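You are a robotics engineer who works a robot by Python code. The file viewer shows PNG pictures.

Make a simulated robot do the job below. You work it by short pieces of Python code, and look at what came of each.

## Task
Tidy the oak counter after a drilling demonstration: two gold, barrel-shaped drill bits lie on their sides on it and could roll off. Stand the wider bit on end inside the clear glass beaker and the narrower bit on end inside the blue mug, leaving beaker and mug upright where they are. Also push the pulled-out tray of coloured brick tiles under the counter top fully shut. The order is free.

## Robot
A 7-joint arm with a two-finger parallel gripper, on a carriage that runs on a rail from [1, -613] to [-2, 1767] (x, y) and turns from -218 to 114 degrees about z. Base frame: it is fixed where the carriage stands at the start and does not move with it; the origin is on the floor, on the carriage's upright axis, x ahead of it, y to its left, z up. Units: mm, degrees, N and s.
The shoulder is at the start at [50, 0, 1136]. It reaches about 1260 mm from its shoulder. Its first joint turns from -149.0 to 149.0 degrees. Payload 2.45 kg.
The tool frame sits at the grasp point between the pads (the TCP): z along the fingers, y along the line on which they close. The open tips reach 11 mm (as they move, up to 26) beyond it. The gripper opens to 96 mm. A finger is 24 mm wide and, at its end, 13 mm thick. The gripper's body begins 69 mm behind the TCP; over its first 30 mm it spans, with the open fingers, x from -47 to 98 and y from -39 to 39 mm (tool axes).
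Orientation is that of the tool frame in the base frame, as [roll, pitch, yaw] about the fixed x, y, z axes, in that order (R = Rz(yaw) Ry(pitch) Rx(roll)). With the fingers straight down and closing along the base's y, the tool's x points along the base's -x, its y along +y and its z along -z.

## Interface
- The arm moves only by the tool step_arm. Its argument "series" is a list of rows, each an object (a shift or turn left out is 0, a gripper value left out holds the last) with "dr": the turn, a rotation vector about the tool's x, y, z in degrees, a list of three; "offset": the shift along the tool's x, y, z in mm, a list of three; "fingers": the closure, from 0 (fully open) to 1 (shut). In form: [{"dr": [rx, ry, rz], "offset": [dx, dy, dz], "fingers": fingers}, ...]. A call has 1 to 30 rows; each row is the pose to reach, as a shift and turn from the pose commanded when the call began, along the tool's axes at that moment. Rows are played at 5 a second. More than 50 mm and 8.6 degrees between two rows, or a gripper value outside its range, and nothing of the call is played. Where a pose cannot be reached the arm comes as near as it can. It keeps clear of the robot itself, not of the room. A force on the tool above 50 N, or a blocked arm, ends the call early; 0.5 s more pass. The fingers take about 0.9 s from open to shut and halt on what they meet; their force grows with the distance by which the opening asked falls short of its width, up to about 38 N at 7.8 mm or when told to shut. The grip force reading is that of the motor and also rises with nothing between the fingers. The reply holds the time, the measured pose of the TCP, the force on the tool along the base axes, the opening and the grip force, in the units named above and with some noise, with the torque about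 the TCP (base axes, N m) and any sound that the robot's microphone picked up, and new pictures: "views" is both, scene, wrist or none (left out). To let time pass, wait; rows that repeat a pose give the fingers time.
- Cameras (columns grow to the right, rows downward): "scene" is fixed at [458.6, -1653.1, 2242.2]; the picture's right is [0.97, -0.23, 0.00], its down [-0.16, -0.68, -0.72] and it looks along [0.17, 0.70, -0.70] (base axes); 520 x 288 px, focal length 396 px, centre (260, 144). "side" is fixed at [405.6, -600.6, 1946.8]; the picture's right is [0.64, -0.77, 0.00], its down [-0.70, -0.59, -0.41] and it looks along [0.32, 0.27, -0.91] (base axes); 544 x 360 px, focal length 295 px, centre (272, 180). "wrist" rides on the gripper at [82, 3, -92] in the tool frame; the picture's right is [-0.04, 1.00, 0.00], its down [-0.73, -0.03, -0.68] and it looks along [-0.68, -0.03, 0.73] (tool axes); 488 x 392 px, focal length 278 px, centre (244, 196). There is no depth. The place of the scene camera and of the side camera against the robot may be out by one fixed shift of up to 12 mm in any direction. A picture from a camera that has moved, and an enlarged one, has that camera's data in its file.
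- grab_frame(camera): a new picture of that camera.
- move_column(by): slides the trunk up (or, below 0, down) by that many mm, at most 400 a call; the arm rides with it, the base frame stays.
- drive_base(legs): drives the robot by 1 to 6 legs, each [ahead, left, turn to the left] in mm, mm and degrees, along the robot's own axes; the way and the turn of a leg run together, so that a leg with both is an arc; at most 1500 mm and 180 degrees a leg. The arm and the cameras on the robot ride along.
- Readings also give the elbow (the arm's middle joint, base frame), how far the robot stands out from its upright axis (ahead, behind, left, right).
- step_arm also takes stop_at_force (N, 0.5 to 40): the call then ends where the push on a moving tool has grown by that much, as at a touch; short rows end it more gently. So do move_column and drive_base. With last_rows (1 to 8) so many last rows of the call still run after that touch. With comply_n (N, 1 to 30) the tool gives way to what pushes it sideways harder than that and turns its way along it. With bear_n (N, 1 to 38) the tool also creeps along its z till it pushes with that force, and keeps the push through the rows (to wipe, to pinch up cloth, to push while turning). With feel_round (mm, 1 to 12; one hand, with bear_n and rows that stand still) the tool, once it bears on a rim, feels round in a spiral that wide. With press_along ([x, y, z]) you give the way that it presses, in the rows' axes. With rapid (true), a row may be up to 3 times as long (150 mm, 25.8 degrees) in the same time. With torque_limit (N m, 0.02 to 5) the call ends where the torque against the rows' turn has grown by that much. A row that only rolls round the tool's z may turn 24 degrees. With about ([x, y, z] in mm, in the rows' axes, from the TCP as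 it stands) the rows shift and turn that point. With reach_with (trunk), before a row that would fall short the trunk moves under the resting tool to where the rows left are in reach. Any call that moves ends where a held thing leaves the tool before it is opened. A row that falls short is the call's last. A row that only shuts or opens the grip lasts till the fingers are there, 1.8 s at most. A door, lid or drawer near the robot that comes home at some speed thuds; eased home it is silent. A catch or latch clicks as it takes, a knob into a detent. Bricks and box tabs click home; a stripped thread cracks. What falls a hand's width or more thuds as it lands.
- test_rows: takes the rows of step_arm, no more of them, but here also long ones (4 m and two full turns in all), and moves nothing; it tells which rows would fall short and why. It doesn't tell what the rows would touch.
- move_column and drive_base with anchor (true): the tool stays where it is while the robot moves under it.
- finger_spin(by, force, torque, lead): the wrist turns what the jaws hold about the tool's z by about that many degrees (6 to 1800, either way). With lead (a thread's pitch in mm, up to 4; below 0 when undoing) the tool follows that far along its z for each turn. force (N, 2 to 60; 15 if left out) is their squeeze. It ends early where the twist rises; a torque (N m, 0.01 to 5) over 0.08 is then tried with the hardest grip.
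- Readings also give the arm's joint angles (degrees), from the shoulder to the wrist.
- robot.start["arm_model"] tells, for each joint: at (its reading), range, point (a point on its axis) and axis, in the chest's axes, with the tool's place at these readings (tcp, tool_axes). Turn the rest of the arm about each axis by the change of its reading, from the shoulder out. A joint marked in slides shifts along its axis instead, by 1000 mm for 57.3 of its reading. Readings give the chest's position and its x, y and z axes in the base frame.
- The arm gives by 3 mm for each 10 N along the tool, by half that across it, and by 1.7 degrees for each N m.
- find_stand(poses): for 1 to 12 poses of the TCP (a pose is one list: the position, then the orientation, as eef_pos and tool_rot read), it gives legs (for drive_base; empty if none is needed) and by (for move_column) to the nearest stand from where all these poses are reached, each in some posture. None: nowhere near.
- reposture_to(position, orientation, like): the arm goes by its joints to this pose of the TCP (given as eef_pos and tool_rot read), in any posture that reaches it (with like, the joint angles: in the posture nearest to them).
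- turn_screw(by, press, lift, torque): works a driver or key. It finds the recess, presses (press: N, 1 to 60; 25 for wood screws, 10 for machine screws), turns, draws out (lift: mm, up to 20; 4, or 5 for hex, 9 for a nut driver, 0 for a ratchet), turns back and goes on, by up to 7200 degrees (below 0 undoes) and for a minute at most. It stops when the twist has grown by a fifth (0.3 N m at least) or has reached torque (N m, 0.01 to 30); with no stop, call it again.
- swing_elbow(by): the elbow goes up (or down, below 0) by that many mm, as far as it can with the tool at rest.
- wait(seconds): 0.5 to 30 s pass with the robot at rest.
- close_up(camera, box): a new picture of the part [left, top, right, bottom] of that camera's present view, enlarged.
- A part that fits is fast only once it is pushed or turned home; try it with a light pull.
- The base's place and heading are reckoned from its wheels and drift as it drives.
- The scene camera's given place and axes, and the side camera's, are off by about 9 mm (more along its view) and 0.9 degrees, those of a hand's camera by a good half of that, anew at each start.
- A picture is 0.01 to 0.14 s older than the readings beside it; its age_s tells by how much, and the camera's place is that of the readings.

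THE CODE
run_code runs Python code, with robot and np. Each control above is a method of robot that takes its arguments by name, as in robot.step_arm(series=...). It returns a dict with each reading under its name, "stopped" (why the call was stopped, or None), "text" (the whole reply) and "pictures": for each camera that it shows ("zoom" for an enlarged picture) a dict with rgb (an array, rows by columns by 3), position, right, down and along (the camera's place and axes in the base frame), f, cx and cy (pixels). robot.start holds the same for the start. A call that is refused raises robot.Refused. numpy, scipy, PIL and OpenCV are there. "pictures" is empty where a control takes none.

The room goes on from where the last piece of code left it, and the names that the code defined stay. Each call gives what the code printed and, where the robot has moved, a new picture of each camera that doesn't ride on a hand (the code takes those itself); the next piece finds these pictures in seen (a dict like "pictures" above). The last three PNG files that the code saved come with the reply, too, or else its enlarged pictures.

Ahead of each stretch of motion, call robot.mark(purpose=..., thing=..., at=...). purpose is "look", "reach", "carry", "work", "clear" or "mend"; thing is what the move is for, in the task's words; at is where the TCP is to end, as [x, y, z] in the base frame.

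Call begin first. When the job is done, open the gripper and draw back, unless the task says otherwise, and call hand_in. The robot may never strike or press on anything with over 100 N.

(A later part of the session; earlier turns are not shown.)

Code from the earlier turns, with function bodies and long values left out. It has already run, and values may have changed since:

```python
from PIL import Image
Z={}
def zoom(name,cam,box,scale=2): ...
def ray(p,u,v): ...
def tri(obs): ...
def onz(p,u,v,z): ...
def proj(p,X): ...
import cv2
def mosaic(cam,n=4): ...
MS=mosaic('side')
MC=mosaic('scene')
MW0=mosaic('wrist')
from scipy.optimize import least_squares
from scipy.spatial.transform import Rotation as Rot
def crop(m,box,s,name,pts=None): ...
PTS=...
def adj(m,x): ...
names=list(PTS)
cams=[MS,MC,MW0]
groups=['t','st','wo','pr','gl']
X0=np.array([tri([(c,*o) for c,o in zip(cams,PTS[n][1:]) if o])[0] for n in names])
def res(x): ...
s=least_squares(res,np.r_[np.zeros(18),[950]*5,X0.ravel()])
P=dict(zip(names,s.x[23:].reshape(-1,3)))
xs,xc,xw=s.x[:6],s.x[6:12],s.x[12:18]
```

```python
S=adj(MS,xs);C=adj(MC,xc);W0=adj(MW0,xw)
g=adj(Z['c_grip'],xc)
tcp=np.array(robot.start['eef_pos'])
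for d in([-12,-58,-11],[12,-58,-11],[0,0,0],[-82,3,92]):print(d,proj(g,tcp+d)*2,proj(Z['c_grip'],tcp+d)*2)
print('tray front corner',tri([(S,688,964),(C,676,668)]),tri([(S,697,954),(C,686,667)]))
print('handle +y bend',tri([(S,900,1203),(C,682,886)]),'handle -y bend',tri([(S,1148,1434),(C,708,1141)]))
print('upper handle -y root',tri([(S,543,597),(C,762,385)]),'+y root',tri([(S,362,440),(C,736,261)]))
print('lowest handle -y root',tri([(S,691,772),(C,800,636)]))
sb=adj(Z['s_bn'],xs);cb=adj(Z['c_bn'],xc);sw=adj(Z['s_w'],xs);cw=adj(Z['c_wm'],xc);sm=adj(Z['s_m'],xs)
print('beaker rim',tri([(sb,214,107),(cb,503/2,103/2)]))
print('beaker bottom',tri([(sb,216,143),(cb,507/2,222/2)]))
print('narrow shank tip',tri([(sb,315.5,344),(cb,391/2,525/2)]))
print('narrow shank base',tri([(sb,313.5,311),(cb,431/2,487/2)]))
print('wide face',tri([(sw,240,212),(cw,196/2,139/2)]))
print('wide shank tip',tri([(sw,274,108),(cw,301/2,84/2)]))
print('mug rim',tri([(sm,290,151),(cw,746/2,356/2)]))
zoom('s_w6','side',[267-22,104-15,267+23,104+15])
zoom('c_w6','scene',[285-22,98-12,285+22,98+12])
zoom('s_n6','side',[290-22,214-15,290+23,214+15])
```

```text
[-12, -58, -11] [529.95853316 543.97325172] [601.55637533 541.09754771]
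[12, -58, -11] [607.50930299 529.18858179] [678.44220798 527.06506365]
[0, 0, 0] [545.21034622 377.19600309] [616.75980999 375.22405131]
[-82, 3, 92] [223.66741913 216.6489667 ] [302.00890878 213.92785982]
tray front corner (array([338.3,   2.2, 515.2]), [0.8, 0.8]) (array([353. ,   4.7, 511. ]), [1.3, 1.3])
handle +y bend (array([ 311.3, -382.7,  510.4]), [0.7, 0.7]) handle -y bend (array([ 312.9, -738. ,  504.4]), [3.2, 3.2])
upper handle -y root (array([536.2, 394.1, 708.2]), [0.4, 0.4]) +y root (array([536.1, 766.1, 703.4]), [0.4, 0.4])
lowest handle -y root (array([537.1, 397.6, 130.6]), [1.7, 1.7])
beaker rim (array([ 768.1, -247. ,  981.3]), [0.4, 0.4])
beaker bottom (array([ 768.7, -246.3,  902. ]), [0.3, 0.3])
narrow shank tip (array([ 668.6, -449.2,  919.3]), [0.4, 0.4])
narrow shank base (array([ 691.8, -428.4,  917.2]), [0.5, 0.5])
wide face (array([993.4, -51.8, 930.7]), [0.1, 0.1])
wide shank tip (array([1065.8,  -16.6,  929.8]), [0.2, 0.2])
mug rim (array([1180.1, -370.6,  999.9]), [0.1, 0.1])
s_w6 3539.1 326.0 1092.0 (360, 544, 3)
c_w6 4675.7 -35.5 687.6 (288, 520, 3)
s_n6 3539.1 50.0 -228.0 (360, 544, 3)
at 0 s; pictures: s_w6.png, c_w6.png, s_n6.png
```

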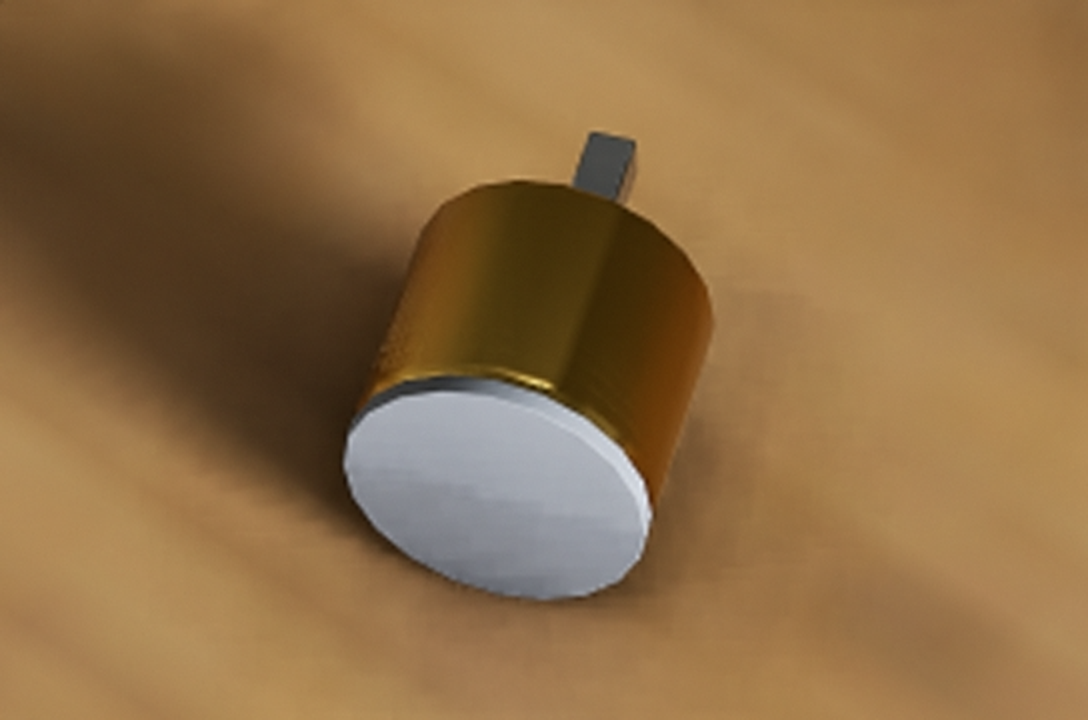

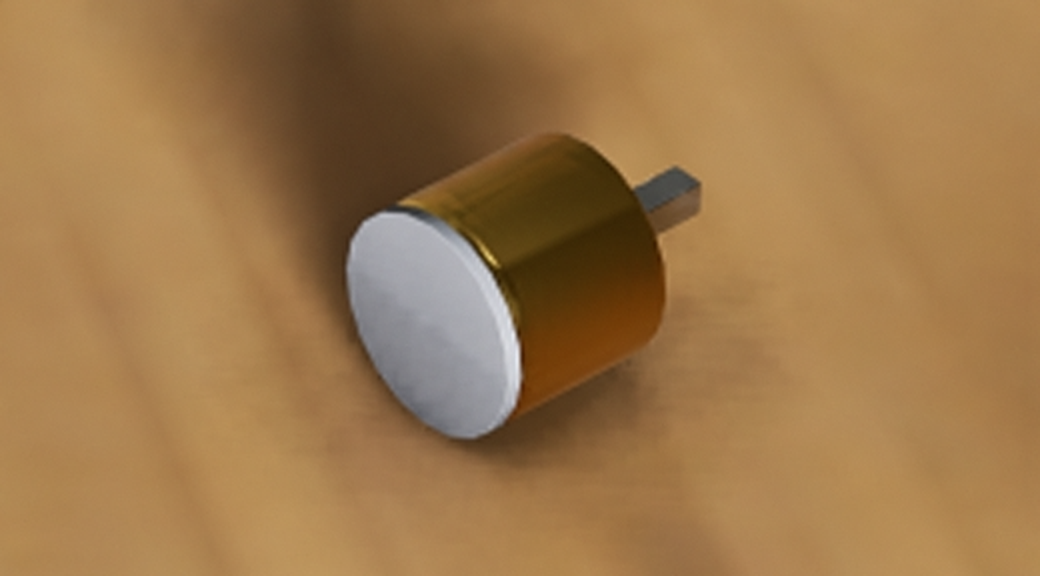

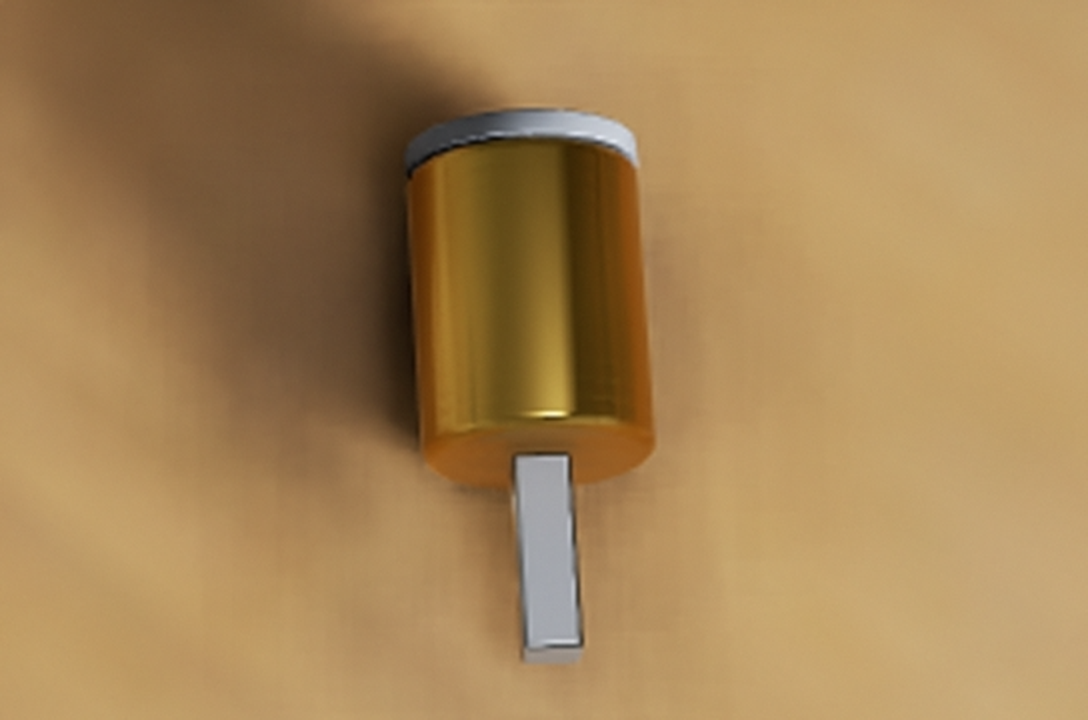

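```python
def Rof(rpy): return Rot.from_euler('xyz',rpy,degrees=True).as_matrix()
R0=Rof(robot.start['tool_rot']);p0=np.array(robot.start['eef_pos'])
WT={'position':R0.T@(MW0['position']-p0),**{k:R0.T@MW0[k] for k in('right','down','along')},'f':MW0['f'],'cx':MW0['cx'],'cy':MW0['cy']}
print({k:np.round(v,4) for k,v in WT.items()})
def onpl(p,u,v,ax,val):
    o,d=ray(p,u,v);return (o+d*(val-o[ax])/d[ax]).round(1)
for n,uv,y in[('R tip near',(1450,588),48.1),('R tip far',(1400,757),48.1),('R root near',(1633,878),48.1),('R root far',(1540,1042),48.1),('L tip near',(585,620),-48.1),('L tip far',(638,781),-48.1),('L root near',(435,914),-48.1),('L root far',(526,1064),-48.1)]:
    print(n,onpl(WT,*uv,1,y))
for n,uv in[('R knuckle c',(1799,897)),('L knuckle c',(276,940)),('R kn outer',(1900,930)),('L kn outer',(188,975)),('R kn tipward',(1765,841)),('L kn tipward',(310,882)),('R tip back',(1575,605)),('L tip back',(465,645)),('R mid back',(1600,670)),('R root back',(1725,840)),('L root back',(340,880))]:
    print(n,onpl(WT,*uv,0,12))
zoom('s_m6','side',[357-24,117-17,357+27,117+17])
zoom('s_b6','side',[265-24,171-16,265+24,171+16])
zoom('c_n6','scene',[243-22,158-12,243+22,158+12])
```

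```text
{'position': array([ 82.3062,   3.4564, -91.8   ]), 'right': array([-3.860e-02,  9.993e-01, -4.000e-04]), 'down': array([-0.7341, -0.0286, -0.6784]), 'along': array([-0.6779, -0.0258,  0.7347]), 'f': np.float64(1111.4), 'cx': np.float64(976.0), 'cy': np.float64(784.0)}
R tip near [20.1 48.1  2.3]
R tip far [-2.3 48.1  2.4]
R root near [ 21.8  48.1 -38.1]
R root far [  0.7  48.1 -37.5]
L tip near [  5.5 -48.1  23.6]
L tip far [-21.6 -48.1  23.4]
L root near [  7.8 -48.1 -26.2]
L root far [-17.5 -48.1 -25.4]
R knuckle c [ 12.   67.5 -31.9]
L knuckle c [ 12.  -57.8 -32.4]
R kn outer [ 12.   73.3 -35.5]
L kn outer [ 12.  -63.5 -35.8]
R kn tipward [ 12.   68.  -25.6]
L kn tipward [ 12.  -57.8 -25.8]
R tip back [12.  66.1 10.4]
L tip back [ 12.  -56.1   9.6]
R mid back [12.  64.1 -1.2]
R root back [ 12.   64.8 -25.4]
L root back [ 12.  -55.2 -25.7]
s_m6 3122.8 -643.9 847.1 (360, 544, 3)
s_b6 3317.9 350.8 281.2 (360, 544, 3)
c_n6 4675.7 460.9 -21.5 (288, 520, 3)
at 0 s; pictures: s_m6.png, s_b6.png, c_n6.png
```

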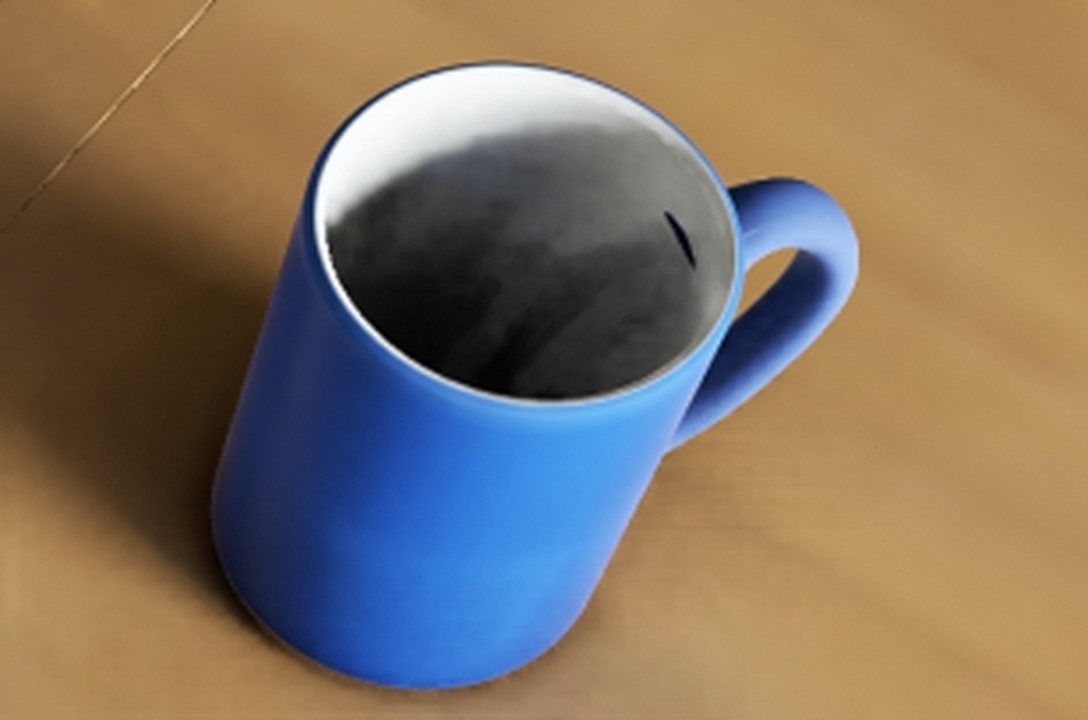

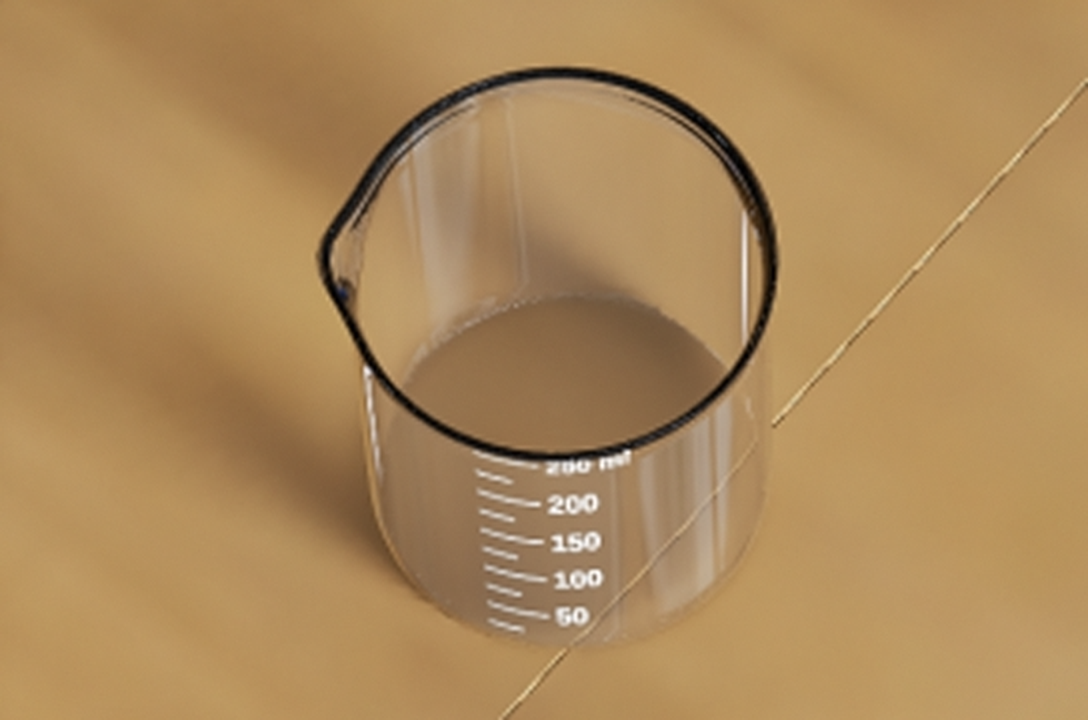

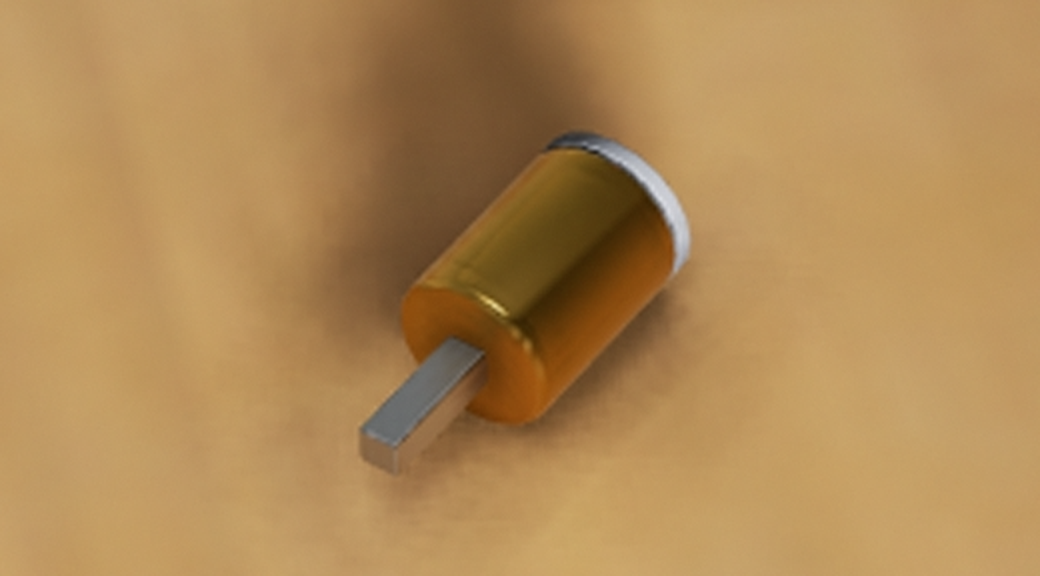

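```python
def wcam(pic,xw,pose):
    # pic: picture dict (intrinsics), pose: (p,R) of TCP
    t=adj(WT,xw);p,R=pose
    q={k:pic[k] for k in('f','cx','cy')};q['rgb']=pic.get('rgb')
    q['position']=p+R@t['position']
    for k in('right','down','along'):q[k]=R@t[k]
    return q
def sc(p,k):
    q=dict(p);q['f']=p['f']*k;q['cx']=p['cx']*k;q['cy']=p['cy']*k;return q
V={'S':('s',MS),'C':('c',MC),'W0':('w',MW0,(p0,R0)),'T':('w',MW0,(np.zeros(3),np.eye(3)))}
for n in('s_w6','s_n6','s_m6','s_b6'):V[n]=('s',sc(Z[n],2))
for n in('c_w6','c_n6','c_grip','c_bn','c_wm'):V[n]=('c',sc(Z[n],2))
OBS={n:{k:o for k,o in zip(('S','C','W0'),PTS[n][1:]) if o} for n in PTS if n!='ntip'}
GR={n:PTS[n][0] for n in PTS}
OBS['n_tl']={'s_n6':(524,647),'c_n6':(360,429),'W0':(1687,596)}
OBS['n_tr']={'s_n6':(584,645),'c_n6':(395,446),'W0':(1705,586)}
OBS['n_bl']={'s_n6':(514,455),'c_n6':(451,337)}
OBS['n_br']={'s_n6':(571,453),'c_n6':(486,351)}
OBS['n_tl']['W0'],OBS['n_tr']['W0']=OBS['n_tr']['W0'],OBS['n_tl']['W0']
OBS['w_tl']={'s_w6':(591,131),'c_w6':(676,166)}
OBS['w_tr']={'s_w6':(636,140),'c_w6':(701,182)}
CIRC={'beaker':{'s_b6':[(560,73),(773,265),(545,456),(700,113),(725,385),(400,395),(440,108)],'c_bn':[(505,54),(575,100),(500,151),(555,135),(448,135),(552,67)]},
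'mug':{'s_m6':[(500,65),(736,265),(550,404),(316,205),(385,340),(670,135),(690,358),(375,102)],'c_wm':[(738,305),(825,362),(755,406),(667,349)]}}
SYM=[((1450,588),(585,620)),((1400,757),(638,781)),((1633,878),(435,914)),((1540,1042),(526,1064)),((1799,897),(276,940)),((1684,930),(385,965)),((1730,955),(345,989)),((1532,1250),(545,1264)),((1315,1275),(767,1286))]
FIX=[('c_grip',(515,547),p0+[-12,-59,-10],6),('c_grip',(598,533),p0+[12,-59,-10],6)]
def camof(n,x):
    v=V[n]
    if v[0]=='s':return adj(v[1],x[0:6])
    if v[0]=='c':return adj(v[1],x[6:12])
    return wcam(v[1],x[12:18],v[2])
def solve():
    global XC,P,CI,HS,SY
    names=list(OBS);cn=list(CIRC)
    x0=globals().get('XC',np.r_[xs,xc,np.zeros(6)])
    X0=np.array([tri([(camof(k,x0),*o) for k,o in OBS[n].items()])[0] for n in names])
    c0=np.array([{'beaker':[768,-247,981,36],'mug':[1180,-370,1000,40]}[n] for n in cn])
    s0=np.array([onpl(WT,*a,0,12) for a,b in SYM])
    def un(x):
        i=23;Pp=x[i:i+X0.size].reshape(-1,3);i+=X0.size;c=x[i:i+c0.size].reshape(-1,4);i+=c0.size
        return dict(zip(groups,x[18:23])),dict(zip(names,Pp)),dict(zip(cn,c)),x[i:].reshape(-1,3)
    def res(x,lab=None):
        r=[];cs={k:camof(k,x) for k in V};hs,Pp,c,sy=un(x)
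        for n,X in Pp.items():
            for k,o in OBS[n].items():
                sg=4 if n=='knot' else (2 if k not in('S','C') else 1.2)
                e=(proj(cs[k],X)-o)/sg;r+=list(e)
                if lab and np.abs(e).max()>2:print('  big',n,k,(e*sg).round(1))
            if GR.get(n): r.append((X[2]-hs[GR[n]])/0.3)
        for n,cc in c.items():
            for k,l in CIRC[n].items():
                for o in l:r.append((np.linalg.norm(onz(cs[k],*o,cc[2])[:2]-cc[:2])-cc[3])/0.5)
        for (a,b),X in zip(SYM,sy):
            r+=list((proj(cs['T'],X)-a)/3)+list((proj(cs['T'],X*[1,-1,1])-b)/3)
        r+=[(sy[i,1]-48.1)/.3 for i in range(4)]+[(sy[0,0]+sy[1,0])/1,(sy[2,0]+sy[3,0])/1,(sy[0,2]-11)/1,(sy[1,2]-11)/1]
        for k,o,X,sg in FIX:r+=list((proj(cs[k],X)-o)/sg)
        for i,(a,b) in enumerate([(8,.55),(8,.55),(3,.3)]):
            r+=list(x[6*i:6*i+3]/a)+list(x[6*i+3:6*i+6]/b)
        return np.array(r)
    s=least_squares(res,np.r_[x0,[901,907,907,905,907],X0.ravel(),c0.ravel(),s0.ravel()],loss='soft_l1',f_scale=2)
    res(s.x,True)
    XC=s.x[:18];HS,P,CI,SY=un(s.x)
    print('cost',round(s.cost,1));print(XC.reshape(3,6).round(2));print({k:round(v,1) for k,v in HS.items()});print({k:v.round(1) for k,v in CI.items()})
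    for n in P:
        if n[:2] in('n_','w_','se','tr'):print(n,P[n].round(1))
np.set_printoptions(suppress=True,linewidth=160)
solve();print(SY.round(1))
```

```text
cost 27.5
[[  9.88   9.46  -2.75   0.38   0.11  -0.18]
 [ 11.86  -0.23 -10.3    0.12  -0.03  -0.94]
 [ -1.44  -4.48  -0.8    0.06  -0.29   0.19]]
{'t': np.float64(904.7), 'st': np.float64(910.7), 'wo': np.float64(912.0), 'pr': np.float64(908.2), 'gl': np.float64(910.4)}
{'beaker': array([ 773. , -254.9,  986.5,   35. ]), 'mug': array([1181.7, -379.6, 1004.7,   38.2])}
seamf [ 546.3 -274.   904.7]
seamb [1463.7 -273.7  904.7]
n_tl [ 670.  -451.7  926.6]
n_tr [ 675.6 -458.4  927.3]
n_bl [ 692.1 -432.2  926.2]
n_br [ 697.5 -438.7  927.5]
w_tl [1067.4  -23.9  938.5]
w_tr [1070.8  -31.7  938.9]
[[ 11.5  47.9  10.9]
 [-13.   47.9  10.7]
 [ 12.9  48.3 -33.2]
 [-10.7  48.4 -32.4]
 [ -4.5  75.7 -20.9]
 [ -4.9  63.3 -24.2]
 [ -0.7  62.9 -30.4]
 [-35.5  51.9 -41. ]
 [  8.3  17.7 -62. ]]
at 0 s; pictures: none, as the robot has not moved
```

```python
def cam(n):return camof(n,XC)
def onplane(p,u,v,pt,nrm):
    o,d=ray(p,u,v);return o+d*((pt-o)@nrm)/(d@nrm)
def fitbit(tip,az,faces,backs,r0):
    def res(x):
        a=np.array([np.cos(x[0]),np.sin(x[0]),0]);r=[];t=tip+[0,0,x[4]]
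        for obs,L in((faces,x[1]),(backs,x[2])):
            c=t+a*L
            for k,l in obs.items():
                for o in l:r.append(np.linalg.norm(onplane(cam(k),*o,c,a)-c)-x[3])
        return r+[x[4]]
    s=least_squares(res,[np.radians(az),80,30,r0,0]);print(np.degrees(s.x[0]).round(1),s.x[1:].round(1),np.round(s.fun,1));return s.x
wt=(P['w_tl']+P['w_tr'])/2-[0,0,4.3];nt=(P['n_tl']+P['n_tr'])/2-[0,0,4.3]
print(wt,nt)
fitbit(wt,206,{'s_w6':[(344,462),(460,391),(545,600),(648,530),(590,440),(410,552)],'c_w6':[(347,272),(392,211),(465,439),(515,375),(478,270),(385,385)]},{'s_w6':[(525,181),(660,230),(450,198)],'c_w6':[(625,185),(660,255),(590,148)]},27)
fitbit(nt,42,{'s_n6':[(530,108),(460,118),(600,117)],'c_n6':[(630,150),(675,200)]},{'c_n6':[(402,315),(440,286),(545,385),(510,423),(505,318)],'s_n6':[(470,483),(620,474)]},18)
AM=robot.start['arm_model']
SH=np.array([50.,0,0]);LT=216.6
D0=np.linalg.norm(np.array(AM['point'][5])-SH)-2*14.84*1000/57.3
DMAX=D0+2*17*1000/57.3;print(D0,DMAX)
def Rz(a):return Rot.from_euler('z',a,degrees=True).as_matrix()
def Ry(a):return Rot.from_euler('y',a,degrees=True).as_matrix()
def Rx(a):return Rot.from_euler('x',a,degrees=True).as_matrix()
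def fk(q):
    R=np.eye(3);t=np.zeros(3)
    for i in range(7):
        ax=np.array(AM['axis'][i]);ax/=np.linalg.norm(ax);d=q[i]-AM['at'][i]
        if AM['slides'][i]:Ri=np.eye(3);ti=ax*d*1000/57.3
        else:Ri=Rot.from_rotvec(ax*np.radians(d)).as_matrix();ti=AM['point'][i]-Ri@AM['point'][i]
        t=t+R@ti;R=R@Ri
    return R@AM['tcp']+t,R@np.array(AM['tool_axes']).T
RT0=fk([0,90,0,0,0,0,0])[1].round(0);print(fk([0,90,0,0,0,0,0]))
wrap=lambda a:(a+180)%360-180
def ik(p,R,by=0,cz=1136,hd=0):
    B=Rz(hd);w=B.T@(np.array(p)-LT*R[:,2]-[0,by,cz])-SH;d=np.linalg.norm(w)
    az=np.degrees(np.arctan2(w[1],w[0]));el=np.degrees(np.arcsin(w[2]/d))
    M=(B@Rz(az)@Ry(-el)).T@R@RT0.T
    a,b,c=Rot.from_matrix(M).as_euler('XYX',degrees=True)
    return [np.array([-az,90+el,d,wrap(a+k),-b*sg,wrap(c+k)]) for k,sg in((0,1),(180,-1))]
print(ik(p0,R0))
def tool(az,dip,camup=True):
    z=np.array([np.cos(np.radians(az))*np.cos(np.radians(dip)),np.sin(np.radians(az))*np.cos(np.radians(dip)),-np.sin(np.radians(dip))])
    y=np.array([np.sin(np.radians(az)),-np.cos(np.radians(az)),0])*(1 if camup else -1)
    return np.stack([np.cross(y,z),y,z],1)
for by in(0,-150,-300,-450):
    print('by',by)
    for n,p,R in[('npick',[668,-459,933],tool(42,33)),('mug',[1176,-380,995],tool(0,57,False)),('mug-20',[1176,-378,995],tool(-25,57,False)),('wpick',[1060,-32,950],tool(26,96)),('wstand',[900,-150,975],tool(26,6)),('beak',[773,-255,995],tool(26,90)),('tray0',[270,-560,520],tool(0,45)),('tray1',[520,-560,520],tool(0,45))]:
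        print(n,[s.round(0) for s in ik(p,R,by)])
```

```text
[1069.11254999  -27.80155845  934.40157332] [ 672.80000977 -455.07108936  922.65405762]
205.1 [79.  32.6 27.9 -0.3] [ 0.2 -0.3  0.  -0.5 -0.8 -0.9  0.1 -0.2 -0.2  0.8  0.7  0.9  0.5  0.1  0.4 -0.5 -0.  -0.2 -0.3]
41.8 [79.4 30.7 16.9  0.1] [ 0.2  0.  -0.3  0.3 -0.5 -0.2 -0.3  0.4 -0.3  0.3 -0.   0.4  0.1]
460.12026144825563 1053.4884987955506
(array([726.72024669,   0.08896281,   0.00776624]), array([[ 0.00005722, -0.00005055,  1.00000005],
       [-0.00012035,  1.00000012,  0.00005059],
       [-1.00000008, -0.00012032,  0.00005709]]))
[array([  65.4874352 ,  114.28650333,  978.11898049,    0.        , -114.28650333,  -65.3874352 ]), array([  65.4874352 ,  114.28650333,  978.11898049, -180.        ,  114.28650333,  114.6125648 ])]
by 0
npick [array([ 50.,  84., 760.,  57., -88.,  83.]), array([  50.,   84.,  760., -123.,   88.,  -97.])]
mug [array([  21.,   92., 1078.,   13.,  -61.,  -24.]), array([  21.,   92., 1078., -167.,   61.,  156.])]
mug-20 [array([  18.,   92., 1071.,   -5.,  -59.,    8.]), array([  18.,   92., 1071.,  175.,   59., -172.])]
wpick [array([   1.,   92., 1031.,   -3.,  -97.,  153.]), array([   1.,   92., 1031.,  177.,   97.,  -27.])]
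wstand [array([ 20.,  79., 714.,  92., -46.,  80.]), array([  20.,   79.,  714.,  -88.,   46., -100.])]
beak [array([ 19.,  96., 770.,   0., -96., 135.]), array([  19.,   96.,  770., -180.,   96.,  -45.])]
tray0 [array([ 83.,  51., 730.,  55., -59.,  63.]), array([  83.,   51.,  730., -125.,   59., -117.])]
tray1 [array([ 60.,  54., 793.,  59., -46.,  80.]), array([  60.,   54.,  793., -121.,   46., -100.])]
by -150
npick [array([ 42.,  83., 653.,  58., -81.,  87.]), array([  42.,   83.,  653., -122.,   81.,  -93.])]
mug [array([  13.,   92., 1035.,    8.,  -60.,  -15.]), array([  13.,   92., 1035., -172.,   60.,  165.])]
mug-20 [array([  10.,   92., 1035.,   -9.,  -60.,   17.]), array([  10.,   92., 1035.,  171.,   60., -163.])]
wpick [array([  -7.,   92., 1039.,   -2.,  -97.,  161.]), array([  -7.,   92., 1039.,  178.,   97.,  -19.])]
wstand [array([  8.,  78., 677.,  97., -34.,  78.]), array([   8.,   78.,  677.,  -83.,   34., -102.])]
beak [array([  8.,  96., 734.,   0., -96., 146.]), array([   8.,   96.,  734., -180.,   96.,  -34.])]
tray0 [array([ 81.,  42., 622.,  61., -53.,  56.]), array([  81.,   42.,  622., -119.,   53., -124.])]
tray1 [array([ 52.,  48., 695.,  67., -37.,  76.]), array([  52.,   48.,  695., -113.,   37., -104.])]
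by -300
npick [array([ 30.,  81., 565.,  58., -70.,  92.]), array([  30.,   81.,  565., -122.,   70.,  -88.])]
mug [array([   5.,   92., 1012.,    3.,  -59.,   -5.]), array([   5.,   92., 1012., -177.,   59.,  175.])]
mug-20 [array([   2.,   92., 1020.,  -14.,  -62.,   27.]), array([   2.,   92., 1020.,  166.,   62., -153.])]
wpick [array([ -15.,   92., 1068.,   -1.,  -97.,  169.]), array([ -15.,   92., 1068.,  179.,   97.,  -11.])]
wstand [array([ -5.,  78., 673., 104., -22.,  73.]), array([  -5.,   78.,  673.,  -76.,   22., -107.])]
beak [array([ -4.,  96., 728.,   0., -96., 158.]), array([  -4.,   96.,  728., -180.,   96.,  -22.])]
tray0 [array([ 76.,  30., 535.,  74., -46.,  43.]), array([  76.,   30.,  535., -106.,   46., -137.])]
tray1 [array([ 39.,  42., 618.,  82., -27.,  68.]), array([  39.,   42.,  618.,  -98.,   27., -112.])]
by -450
npick [array([ 15.,  80., 508.,  57., -57., 100.]), array([  15.,   80.,  508., -123.,   57.,  -80.])]
mug [array([  -4.,   92., 1011.,   -3.,  -59.,    5.]), array([  -4.,   92., 1011.,  177.,   59., -175.])]
mug-20 [array([  -7.,   92., 1027.,  -19.,  -65.,   36.]), array([  -7.,   92., 1027.,  161.,   65., -144.])]
wpick [array([ -23.,   92., 1116.,   -0.,  -97.,  177.]), array([ -23.,   92., 1116.,  180.,   97.,   -3.])]
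wstand [array([-17.,  79., 702., 122., -10.,  57.]), array([ -17.,   79.,  702.,  -58.,   10., -123.])]
beak [array([-15.,  96., 753.,   0., -96., 169.]), array([ -15.,   96.,  753., -180.,   96.,  -11.])]
tray0 [array([ 59.,  16., 480., 105., -39.,  21.]), array([  59.,   16.,  480.,  -75.,   39., -159.])]
tray1 [array([ 19.,  36., 572., 119., -15.,  47.]), array([  19.,   36.,  572.,  -61.,   15., -133.])]
at 0 s; pictures: none, as the robot has not moved
```

```python
from scipy.spatial.transform import Slerp
from scipy.ndimage import gaussian_filter1d
CMD=[p0.copy(),R0.copy(),0.0];LAST=robot.start
def pose(r=None):
    r=r or LAST;return np.array(r['eef_pos'],float),Rof(r['tool_rot'])
def ang(A,B):return np.degrees(Rot.from_matrix(A.T@B).magnitude())
def plan(wps,v=42,w=7.8,blend=1.0,start=None,ease=2.0):
    st=start or CMD
    ps=[np.array(st[0],float)];Rs=[st[1]];fs=[st[2]]
    for q in wps:
        ps.append(np.array(q[0],float));Rs.append(q[1] if q[1] is not None else Rs[-1]);fs.append(q[2] if len(q)>2 and q[2] is not None else fs[-1])
    T=np.r_[0,np.cumsum([max(np.linalg.norm(ps[i+1]-ps[i])/v,ang(Rs[i],Rs[i+1])/w,1e-3) for i in range(len(wps))])]
    N=600;t=np.linspace(0,T[-1],N)
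    Pp=np.stack([np.interp(t,T,[p[k] for p in ps]) for k in range(3)],1);F=np.interp(t,T,fs)
    Q=Slerp(T,Rot.from_matrix(Rs))(t).as_quat()
    for i in range(1,N):
        if Q[i]@Q[i-1]<0:Q[i]*=-1
    A=np.c_[Pp,Q]
    if len(wps)>1 and blend>0:
        E=np.r_[2*A[0]-A[:0:-1],A,2*A[-1]-A[-2::-1]]
        A=gaussian_filter1d(E,min(blend/T[-1]*N,N/5),axis=0)[N-1:2*N-1]
    e=min(ease,T[-1]);n=int(np.ceil(T[-1]+e));k=np.arange(n)+.5
    sp=np.minimum(1,np.minimum(k,n-k)/max(e,1e-3));u=np.cumsum(sp)/sp.sum()*T[-1]
    out=[]
    for x in u:
        a=np.array([np.interp(x,t,A[:,j]) for j in range(7)])
        out.append((a[:3],Rot.from_quat(a[3:]).as_matrix(),float(np.interp(x,t,F))))
    return out
def rows(path):
    p,R,_=CMD
    return [{'offset':[float(x) for x in R.T@(q[0]-p)],'dr':[float(x) for x in np.degrees(Rot.from_matrix(R.T@q[1]).as_rotvec())],'fingers':float(np.clip(q[2],0,1))} for q in path]
def show(r):
    for k in('stopped','time','eef_pos','tool_rot','wrist_force','ft_torque','gripper_width','grip_force','joint angles','robot x, y, heading','chest position'):print(k,r.get(k),end='; ')
    print();ex=[k for k in r if k not in robot.start];print({k:r[k] for k in ex})
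    p,R=pose(r);print('meas-cmd',(p-CMD[0]).round(1),np.degrees(Rot.from_matrix(R@CMD[1].T).as_rotvec()).round(2))
def run(path,**kw):
    global LAST,CMD
    r=robot.step_arm(series=rows(path),**kw);LAST=r
    if r['stopped']:CMD=[*pose(r),path[-1][2]];print(r['text'])
    else:CMD=list(path[-1])
    show(r);return r
def check(path,by=None,cz=None,every=2):
    by=LAST['chest position'][1] if by is None else by;cz=LAST['chest position'][2] if cz is None else cz
    print(len(path),'rows')
    for i,q in enumerate(path):
        if i%every==0 or i==len(path)-1:print(i,q[0].round(0),q[1][:,2].round(2),ik(q[0],q[1],by,cz)[0].round(0),round(q[2],2))
ez=np.array([0,0,1.])
def dirv(az):return np.array([np.cos(np.radians(az)),np.sin(np.radians(az)),0])
Rn=tool(41.8,26);gn=nt+14*dirv(41.8)-2*ez-25.5*Rn[:,2];print(gn)
v1=gn-60*Rn[:,2]+50*ez
path=plan([(v1,Rn,0.65)]);check(path)
print(robot.test_rows(series=rows(path))['text'])
```

```text
[ 666.15092432 -461.01605789  931.83252186]
21 rows
0 [ 423. -807. 1318.] [-0.01  0.02 -1.  ] [  65.  114.  979.    0. -115.  -64.] 0.01
2 [ 442. -778. 1289.] [-0.04  0.14 -0.99] [  64.  112.  975.    2. -120.  -50.] 0.07
4 [ 463. -745. 1256.] [-0.04  0.29 -0.96] [  62.  110.  969.    7. -126.  -34.] 0.14
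6 [ 485. -712. 1223.] [-0.01  0.42 -0.91] [  61.  107.  959.   14. -129.  -16.] 0.21
8 [ 507. -679. 1190.] [ 0.05  0.54 -0.84] [  61.  105.  943.   24. -130.    3.] 0.27
10 [ 528. -646. 1157.] [ 0.14  0.63 -0.76] [  60.  102.  922.   34. -129.   21.] 0.34
12 [ 550. -613. 1124.] [ 0.24  0.69 -0.68] [  60.   99.  895.   43. -125.   38.] 0.41
14 [ 572. -580. 1091.] [ 0.37  0.71 -0.6 ] [  59.   96.  862.   51. -119.   54.] 0.48
16 [ 593. -547. 1058.] [ 0.49  0.69 -0.53] [  58.   93.  824.   57. -110.   67.] 0.55
18 [ 615. -513. 1025.] [ 0.61  0.64 -0.46] [  56.   89.  783.   62. -101.   79.] 0.62
20 [ 626. -497. 1008.] [ 0.67  0.6  -0.44] [ 56.  88. 762.  64. -96.  85.] 0.65
would fall short: row 2, 3, 4, 5, 6, 7, 8, 9, 10, 11, 12, 13, 14, 15, 16, 17, 18, 19, 20, 21 (row 2: joint 6 at its end (1 is at the shoulder); short by 9.0 mm and 4.0 degrees; another posture of the arm reaches the last pose; with reach_with the robot looks for a place from which the rows are in reach)
at 0 s; pictures: scene, side
```

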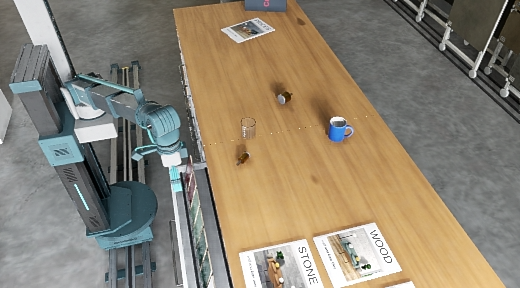

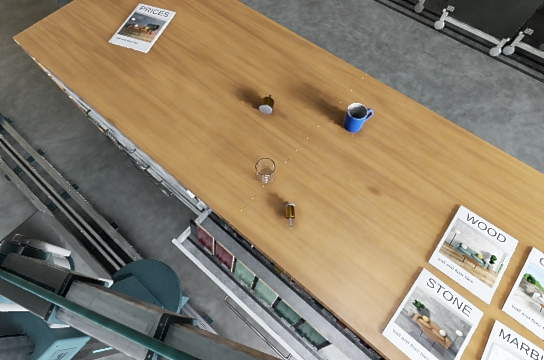

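```python
def fk2(s,by=0,cz=1136):
    B=Rz(-s[0])@Ry(-(s[1]-90));R=B@Rx(s[3])@Ry(-s[4])@Rx(s[5])@RT0
    return np.array([0,by,cz])+SH+B[:,0]*s[2]+LT*R[:,2],R
def jwps(a,b,n=8,by=None,cz=None,straight=True):
    by=LAST['chest position'][1] if by is None else by;cz=LAST['chest position'][2] if cz is None else cz
    sa=ik(a[0],a[1],by,cz)[0];sb=ik(b[0],b[1],by,cz)[0];out=[]
    for t in np.arange(1,n+1)/n:
        p,R=fk2(sa+(sb-sa)*t,by,cz)
        if straight:p=np.array(a[0])*(1-t)+np.array(b[0])*t
        out.append((p,R,a[2]*(1-t)+b[2]*t))
    return out
path=plan(jwps(CMD,(v1,Rn,0.65)));check(path)
print(robot.test_rows(series=rows(path))['text'])
```

```text
22 rows
0 [ 423. -807. 1317.] [ 0.01  0.01 -1.  ] [  65.  114.  976.    1. -114.  -63.] 0.01
2 [ 444. -775. 1285.] [ 0.09  0.08 -0.99] [  65.  113.  949.    7. -114.  -48.] 0.08
4 [ 467. -740. 1250.] [ 0.19  0.15 -0.97] [  64.  111.  919.   15. -113.  -31.] 0.15
6 [ 489. -706. 1217.] [ 0.27  0.22 -0.94] [  63.  109.  892.   22. -112.  -15.] 0.22
8 [ 510. -673. 1184.] [ 0.35  0.3  -0.89] [  62.  106.  867.   28. -110.    1.] 0.29
10 [ 531. -642. 1153.] [ 0.42  0.37 -0.83] [  62.  104.  845.   35. -108.   16.] 0.35
12 [ 551. -611. 1122.] [ 0.48  0.43 -0.77] [  61.  101.  824.   41. -106.   31.] 0.41
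14 [ 570. -582. 1093.] [ 0.53  0.49 -0.69] [  60.   98.  806.   47. -104.   45.] 0.47
16 [ 589. -553. 1064.] [ 0.58  0.54 -0.61] [  58.   94.  789.   52. -101.   59.] 0.53
18 [ 608. -525. 1036.] [ 0.63  0.57 -0.53] [ 57.  91. 775.  58. -99.  72.] 0.59
20 [ 624. -500. 1012.] [ 0.66  0.6  -0.45] [ 56.  88. 764.  63. -96.  83.] 0.64
21 [ 626. -497. 1008.] [ 0.67  0.6  -0.44] [ 56.  88. 762.  64. -96.  85.] 0.65
every row is in reach
at 0 s; pictures: scene, side
```

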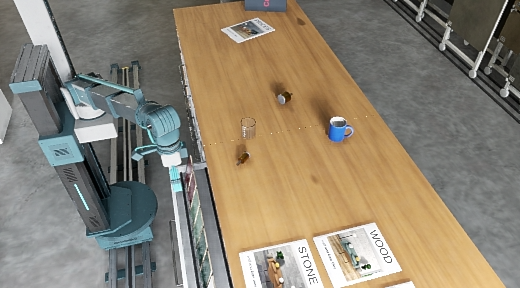

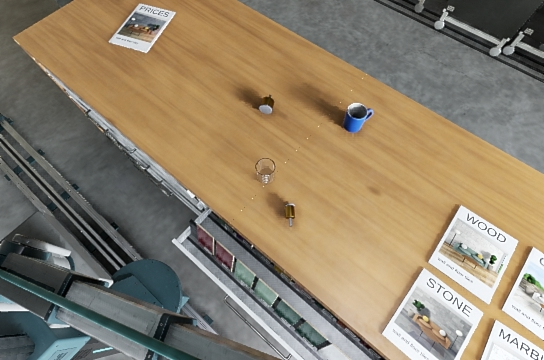

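```python
robot.mark(purpose='reach',thing='narrower drill bit',at=[float(x) for x in gn])
r=run(path)
def wview(name):
    m=mosaic('wrist')
    Rc=np.stack([m[k] for k in('right','down','along')],1);Rt=np.stack([WT[k] for k in('right','down','along')],1)
    R=Rot.from_matrix(Rc@Rt.T).as_matrix();p=m['position']-R@WT['position']
    V[name]=('w',m,(p,R));print(name,p.round(1),Rot.from_matrix(R).as_euler('xyz',degrees=True).round(2))
    Image.fromarray(m['rgb']).save(name+'.png');return m
m=wview('W1')
for n in('n_tl','n_tr','n_bl','n_br','seamf'):print(n,proj(cam('W1'),P[n]).round(0))
```

```text
stopped None; time 5.1; eef_pos [623.5, -497.1, 1006.8]; tool_rot [179.9, -63.9, 41.8]; wrist_force [-0.4, -0.7, 0.1]; ft_torque [0.01, 0.03, 0.03]; gripper_width 33.8; grip_force 0.0; joint angles [55.6, 87.5, 8.6, 8.6, 63.4, -95.6, 84.5]; robot x, y, heading [0.0, 0.2, 0.1]; chest position [0.2, 0.8, 1134.6]; 
{"joints allow a turn about the tool's z of": [80.0, -250.0]}
meas-cmd [-2.4 -0.1 -1.3] [-0.1   0.05 -0.09]
W1 [ 624.1 -495.8 1006.3] [-179.8   -63.8    41.63]
n_tl [997. 606.]
n_tr [1041.  604.]
n_bl [994. 482.]
n_br [1035.  478.]
seamf [ 64. 587.]
at 5 s; pictures: scene, side, W1.png
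```

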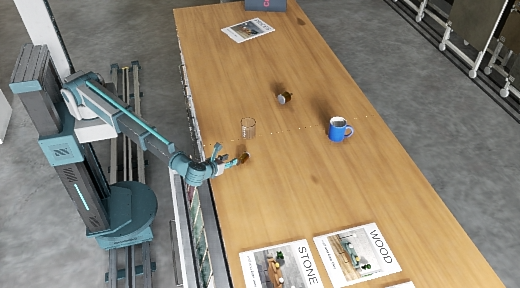

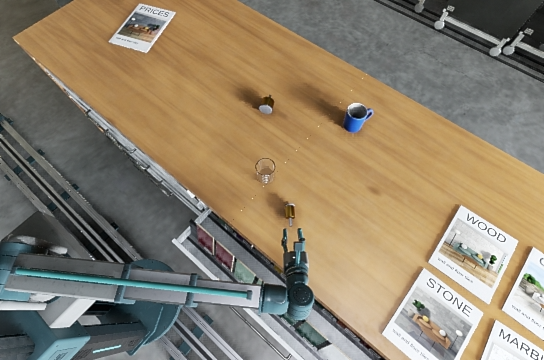

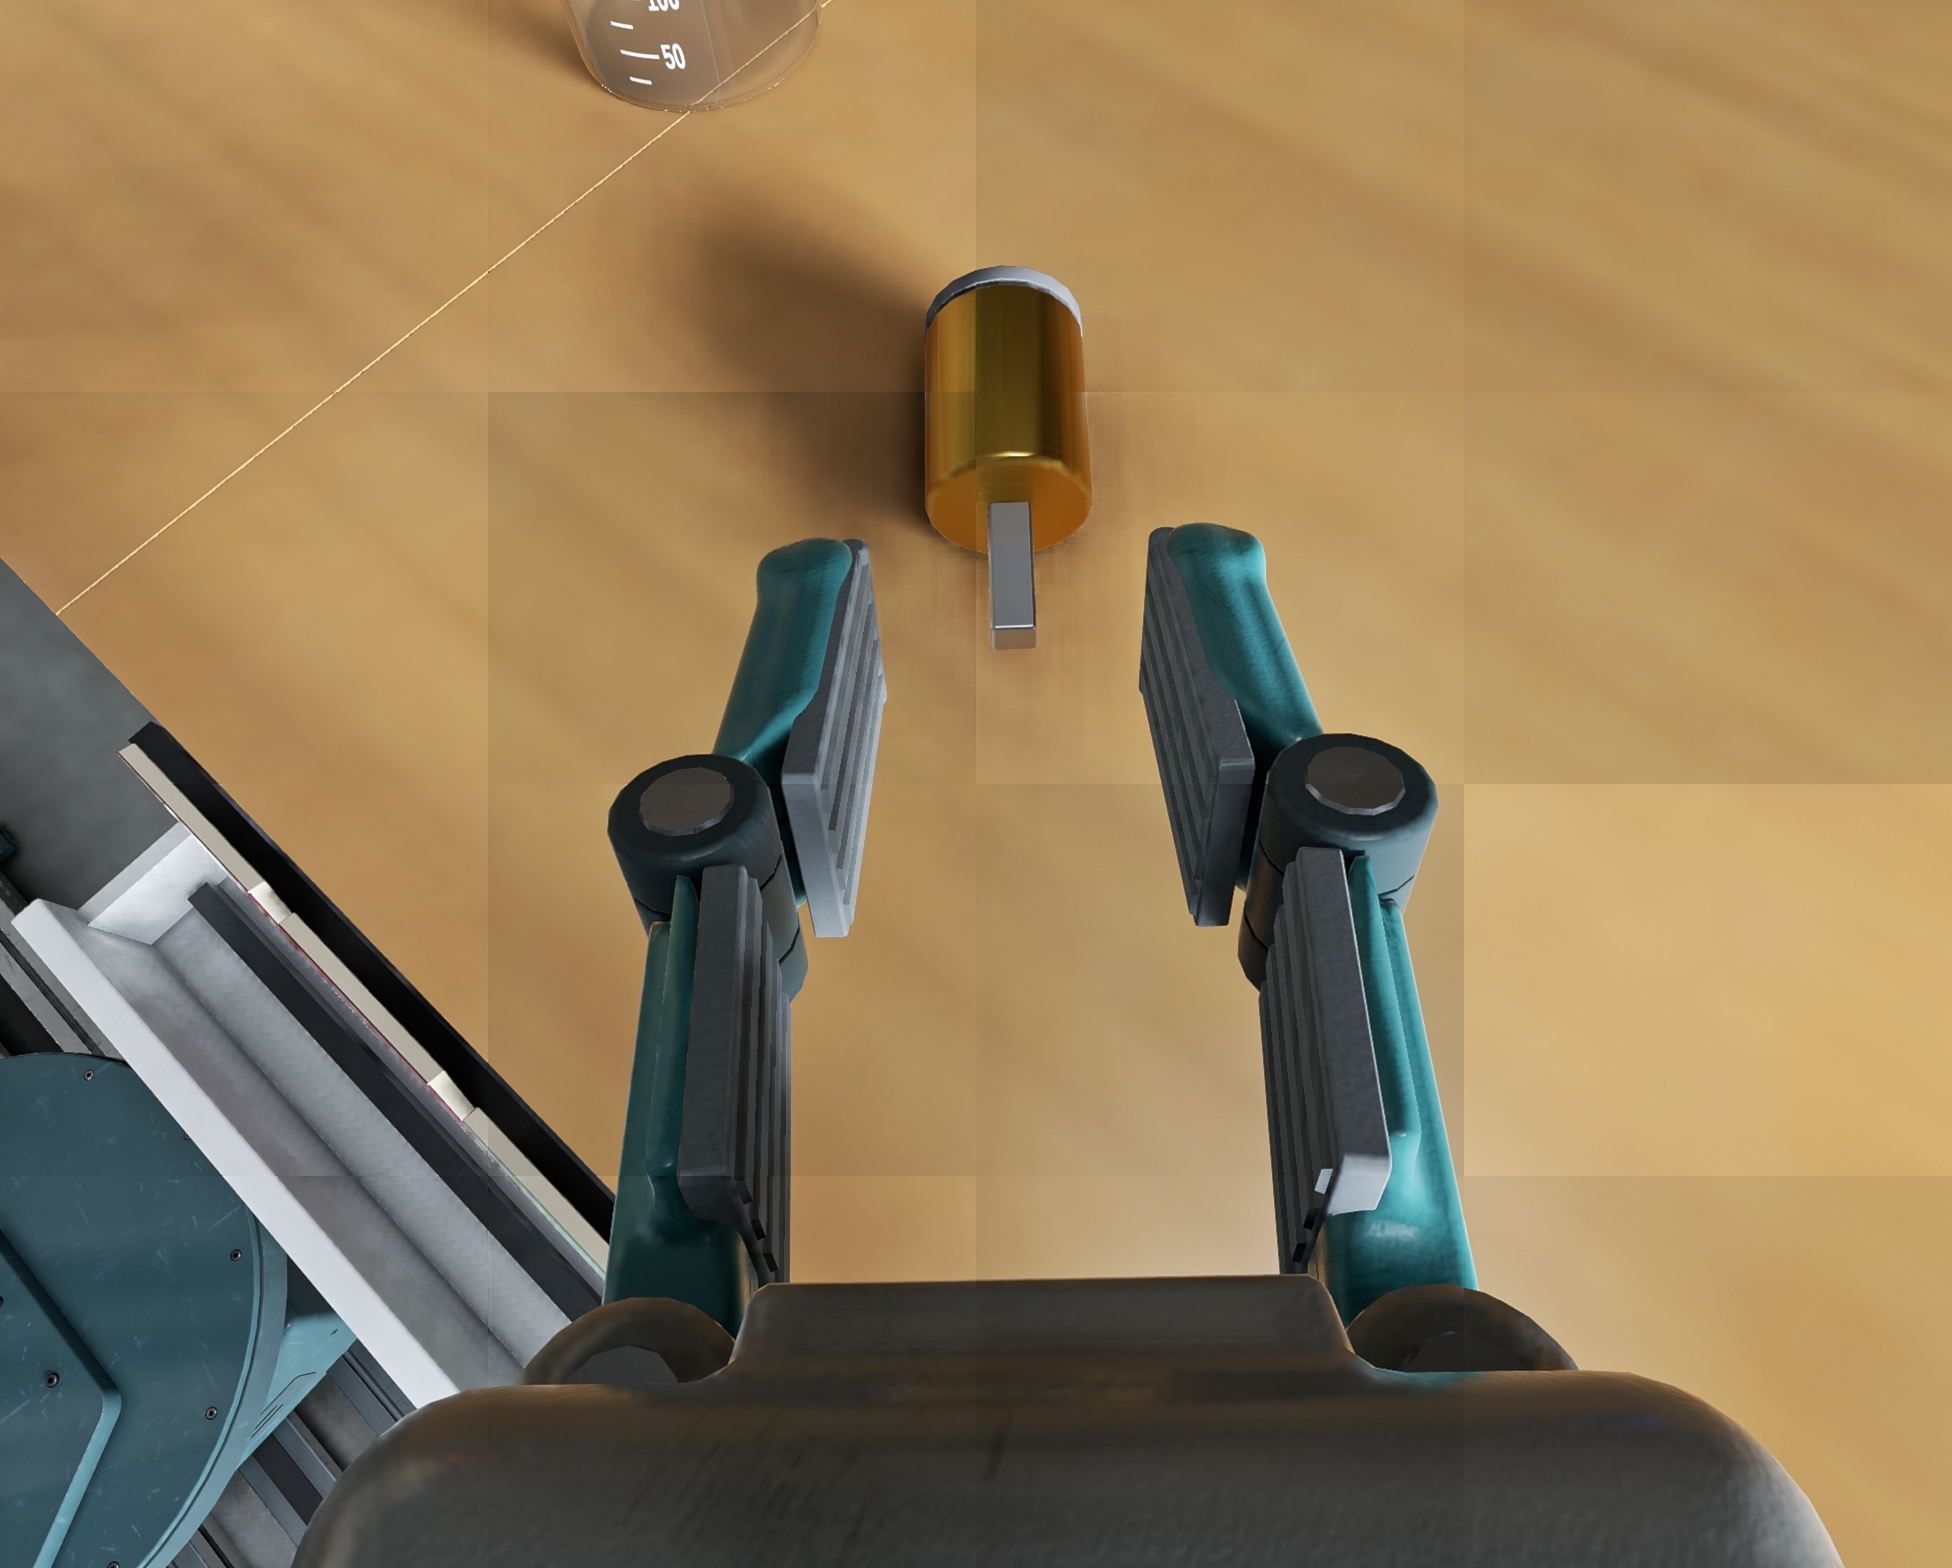

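```python
for i in range(3):
    g=robot.grab_frame(camera='wrist');print(g['pictures']['wrist']['position'],g['pictures']['wrist']['along'],g.get('eef_pos'),list(g))
def fz(name,camn,X,w=60):
    base=cam('S' if camn=='side' else 'C');u,v=proj(base,X)/4;h=w*(360/544 if camn=='side' else 288/520)
    zoom(name,camn,[float(u-w/2),float(v-h/2),float(u+w/2),float(v+h/2)]);V[name]=('s' if camn=='side' else 'c',sc(Z[name],2))
p1,R1=V['W1'][2]
fz('s_g1','side',p1,90);fz('c_g1','scene',p1-60*R1[:,2],86)
T=cam('T')
for n,uv in[('R kn',(1356,780)),('L kn',(686,802)),('R kn out',(1437,795)),('L kn out',(608,820)),('R kn tipward',(1340,734)),('R tip',(1152,529)),('L tip',(864,541)),('R tipback',(1262,540)),('L tipback',(760,556)),('R rootback',(1322,735))]:print(n,onpl(T,*uv,0,12))
```

```text
[ 592.2 -529.2 1120.7] [ 0.2501  0.2602 -0.9326] None ['stopped', 'text', 'taken', 'pictures']
[ 592.2 -529.2 1120.7] [ 0.2501  0.2602 -0.9326] None ['stopped', 'text', 'taken', 'pictures']
[ 592.2 -529.2 1120.7] [ 0.2501  0.2602 -0.9326] None ['stopped', 'text', 'taken', 'pictures']
s_g1 1781.4 147.0 -173.4 (360, 544, 3)
c_g1 2392.2 509.1 23.1 (288, 520, 3)
R kn [ 12.   30.1 -19.7]
L kn [ 12.  -30.3 -19.9]
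R kn out [ 12.   36.6 -21.9]
L kn out [ 12.  -36.9 -22. ]
R kn tipward [ 12.   30.1 -13.4]
R tip [12.  17.  24.8]
L tip [ 12.  -17.4  24.5]
R tipback [12.  29.4 21.5]
L tipback [ 12.  -29.5  22. ]
R rootback [ 12.   28.5 -13.4]
at 5 s; pictures: s_g1.png, c_g1.png
```

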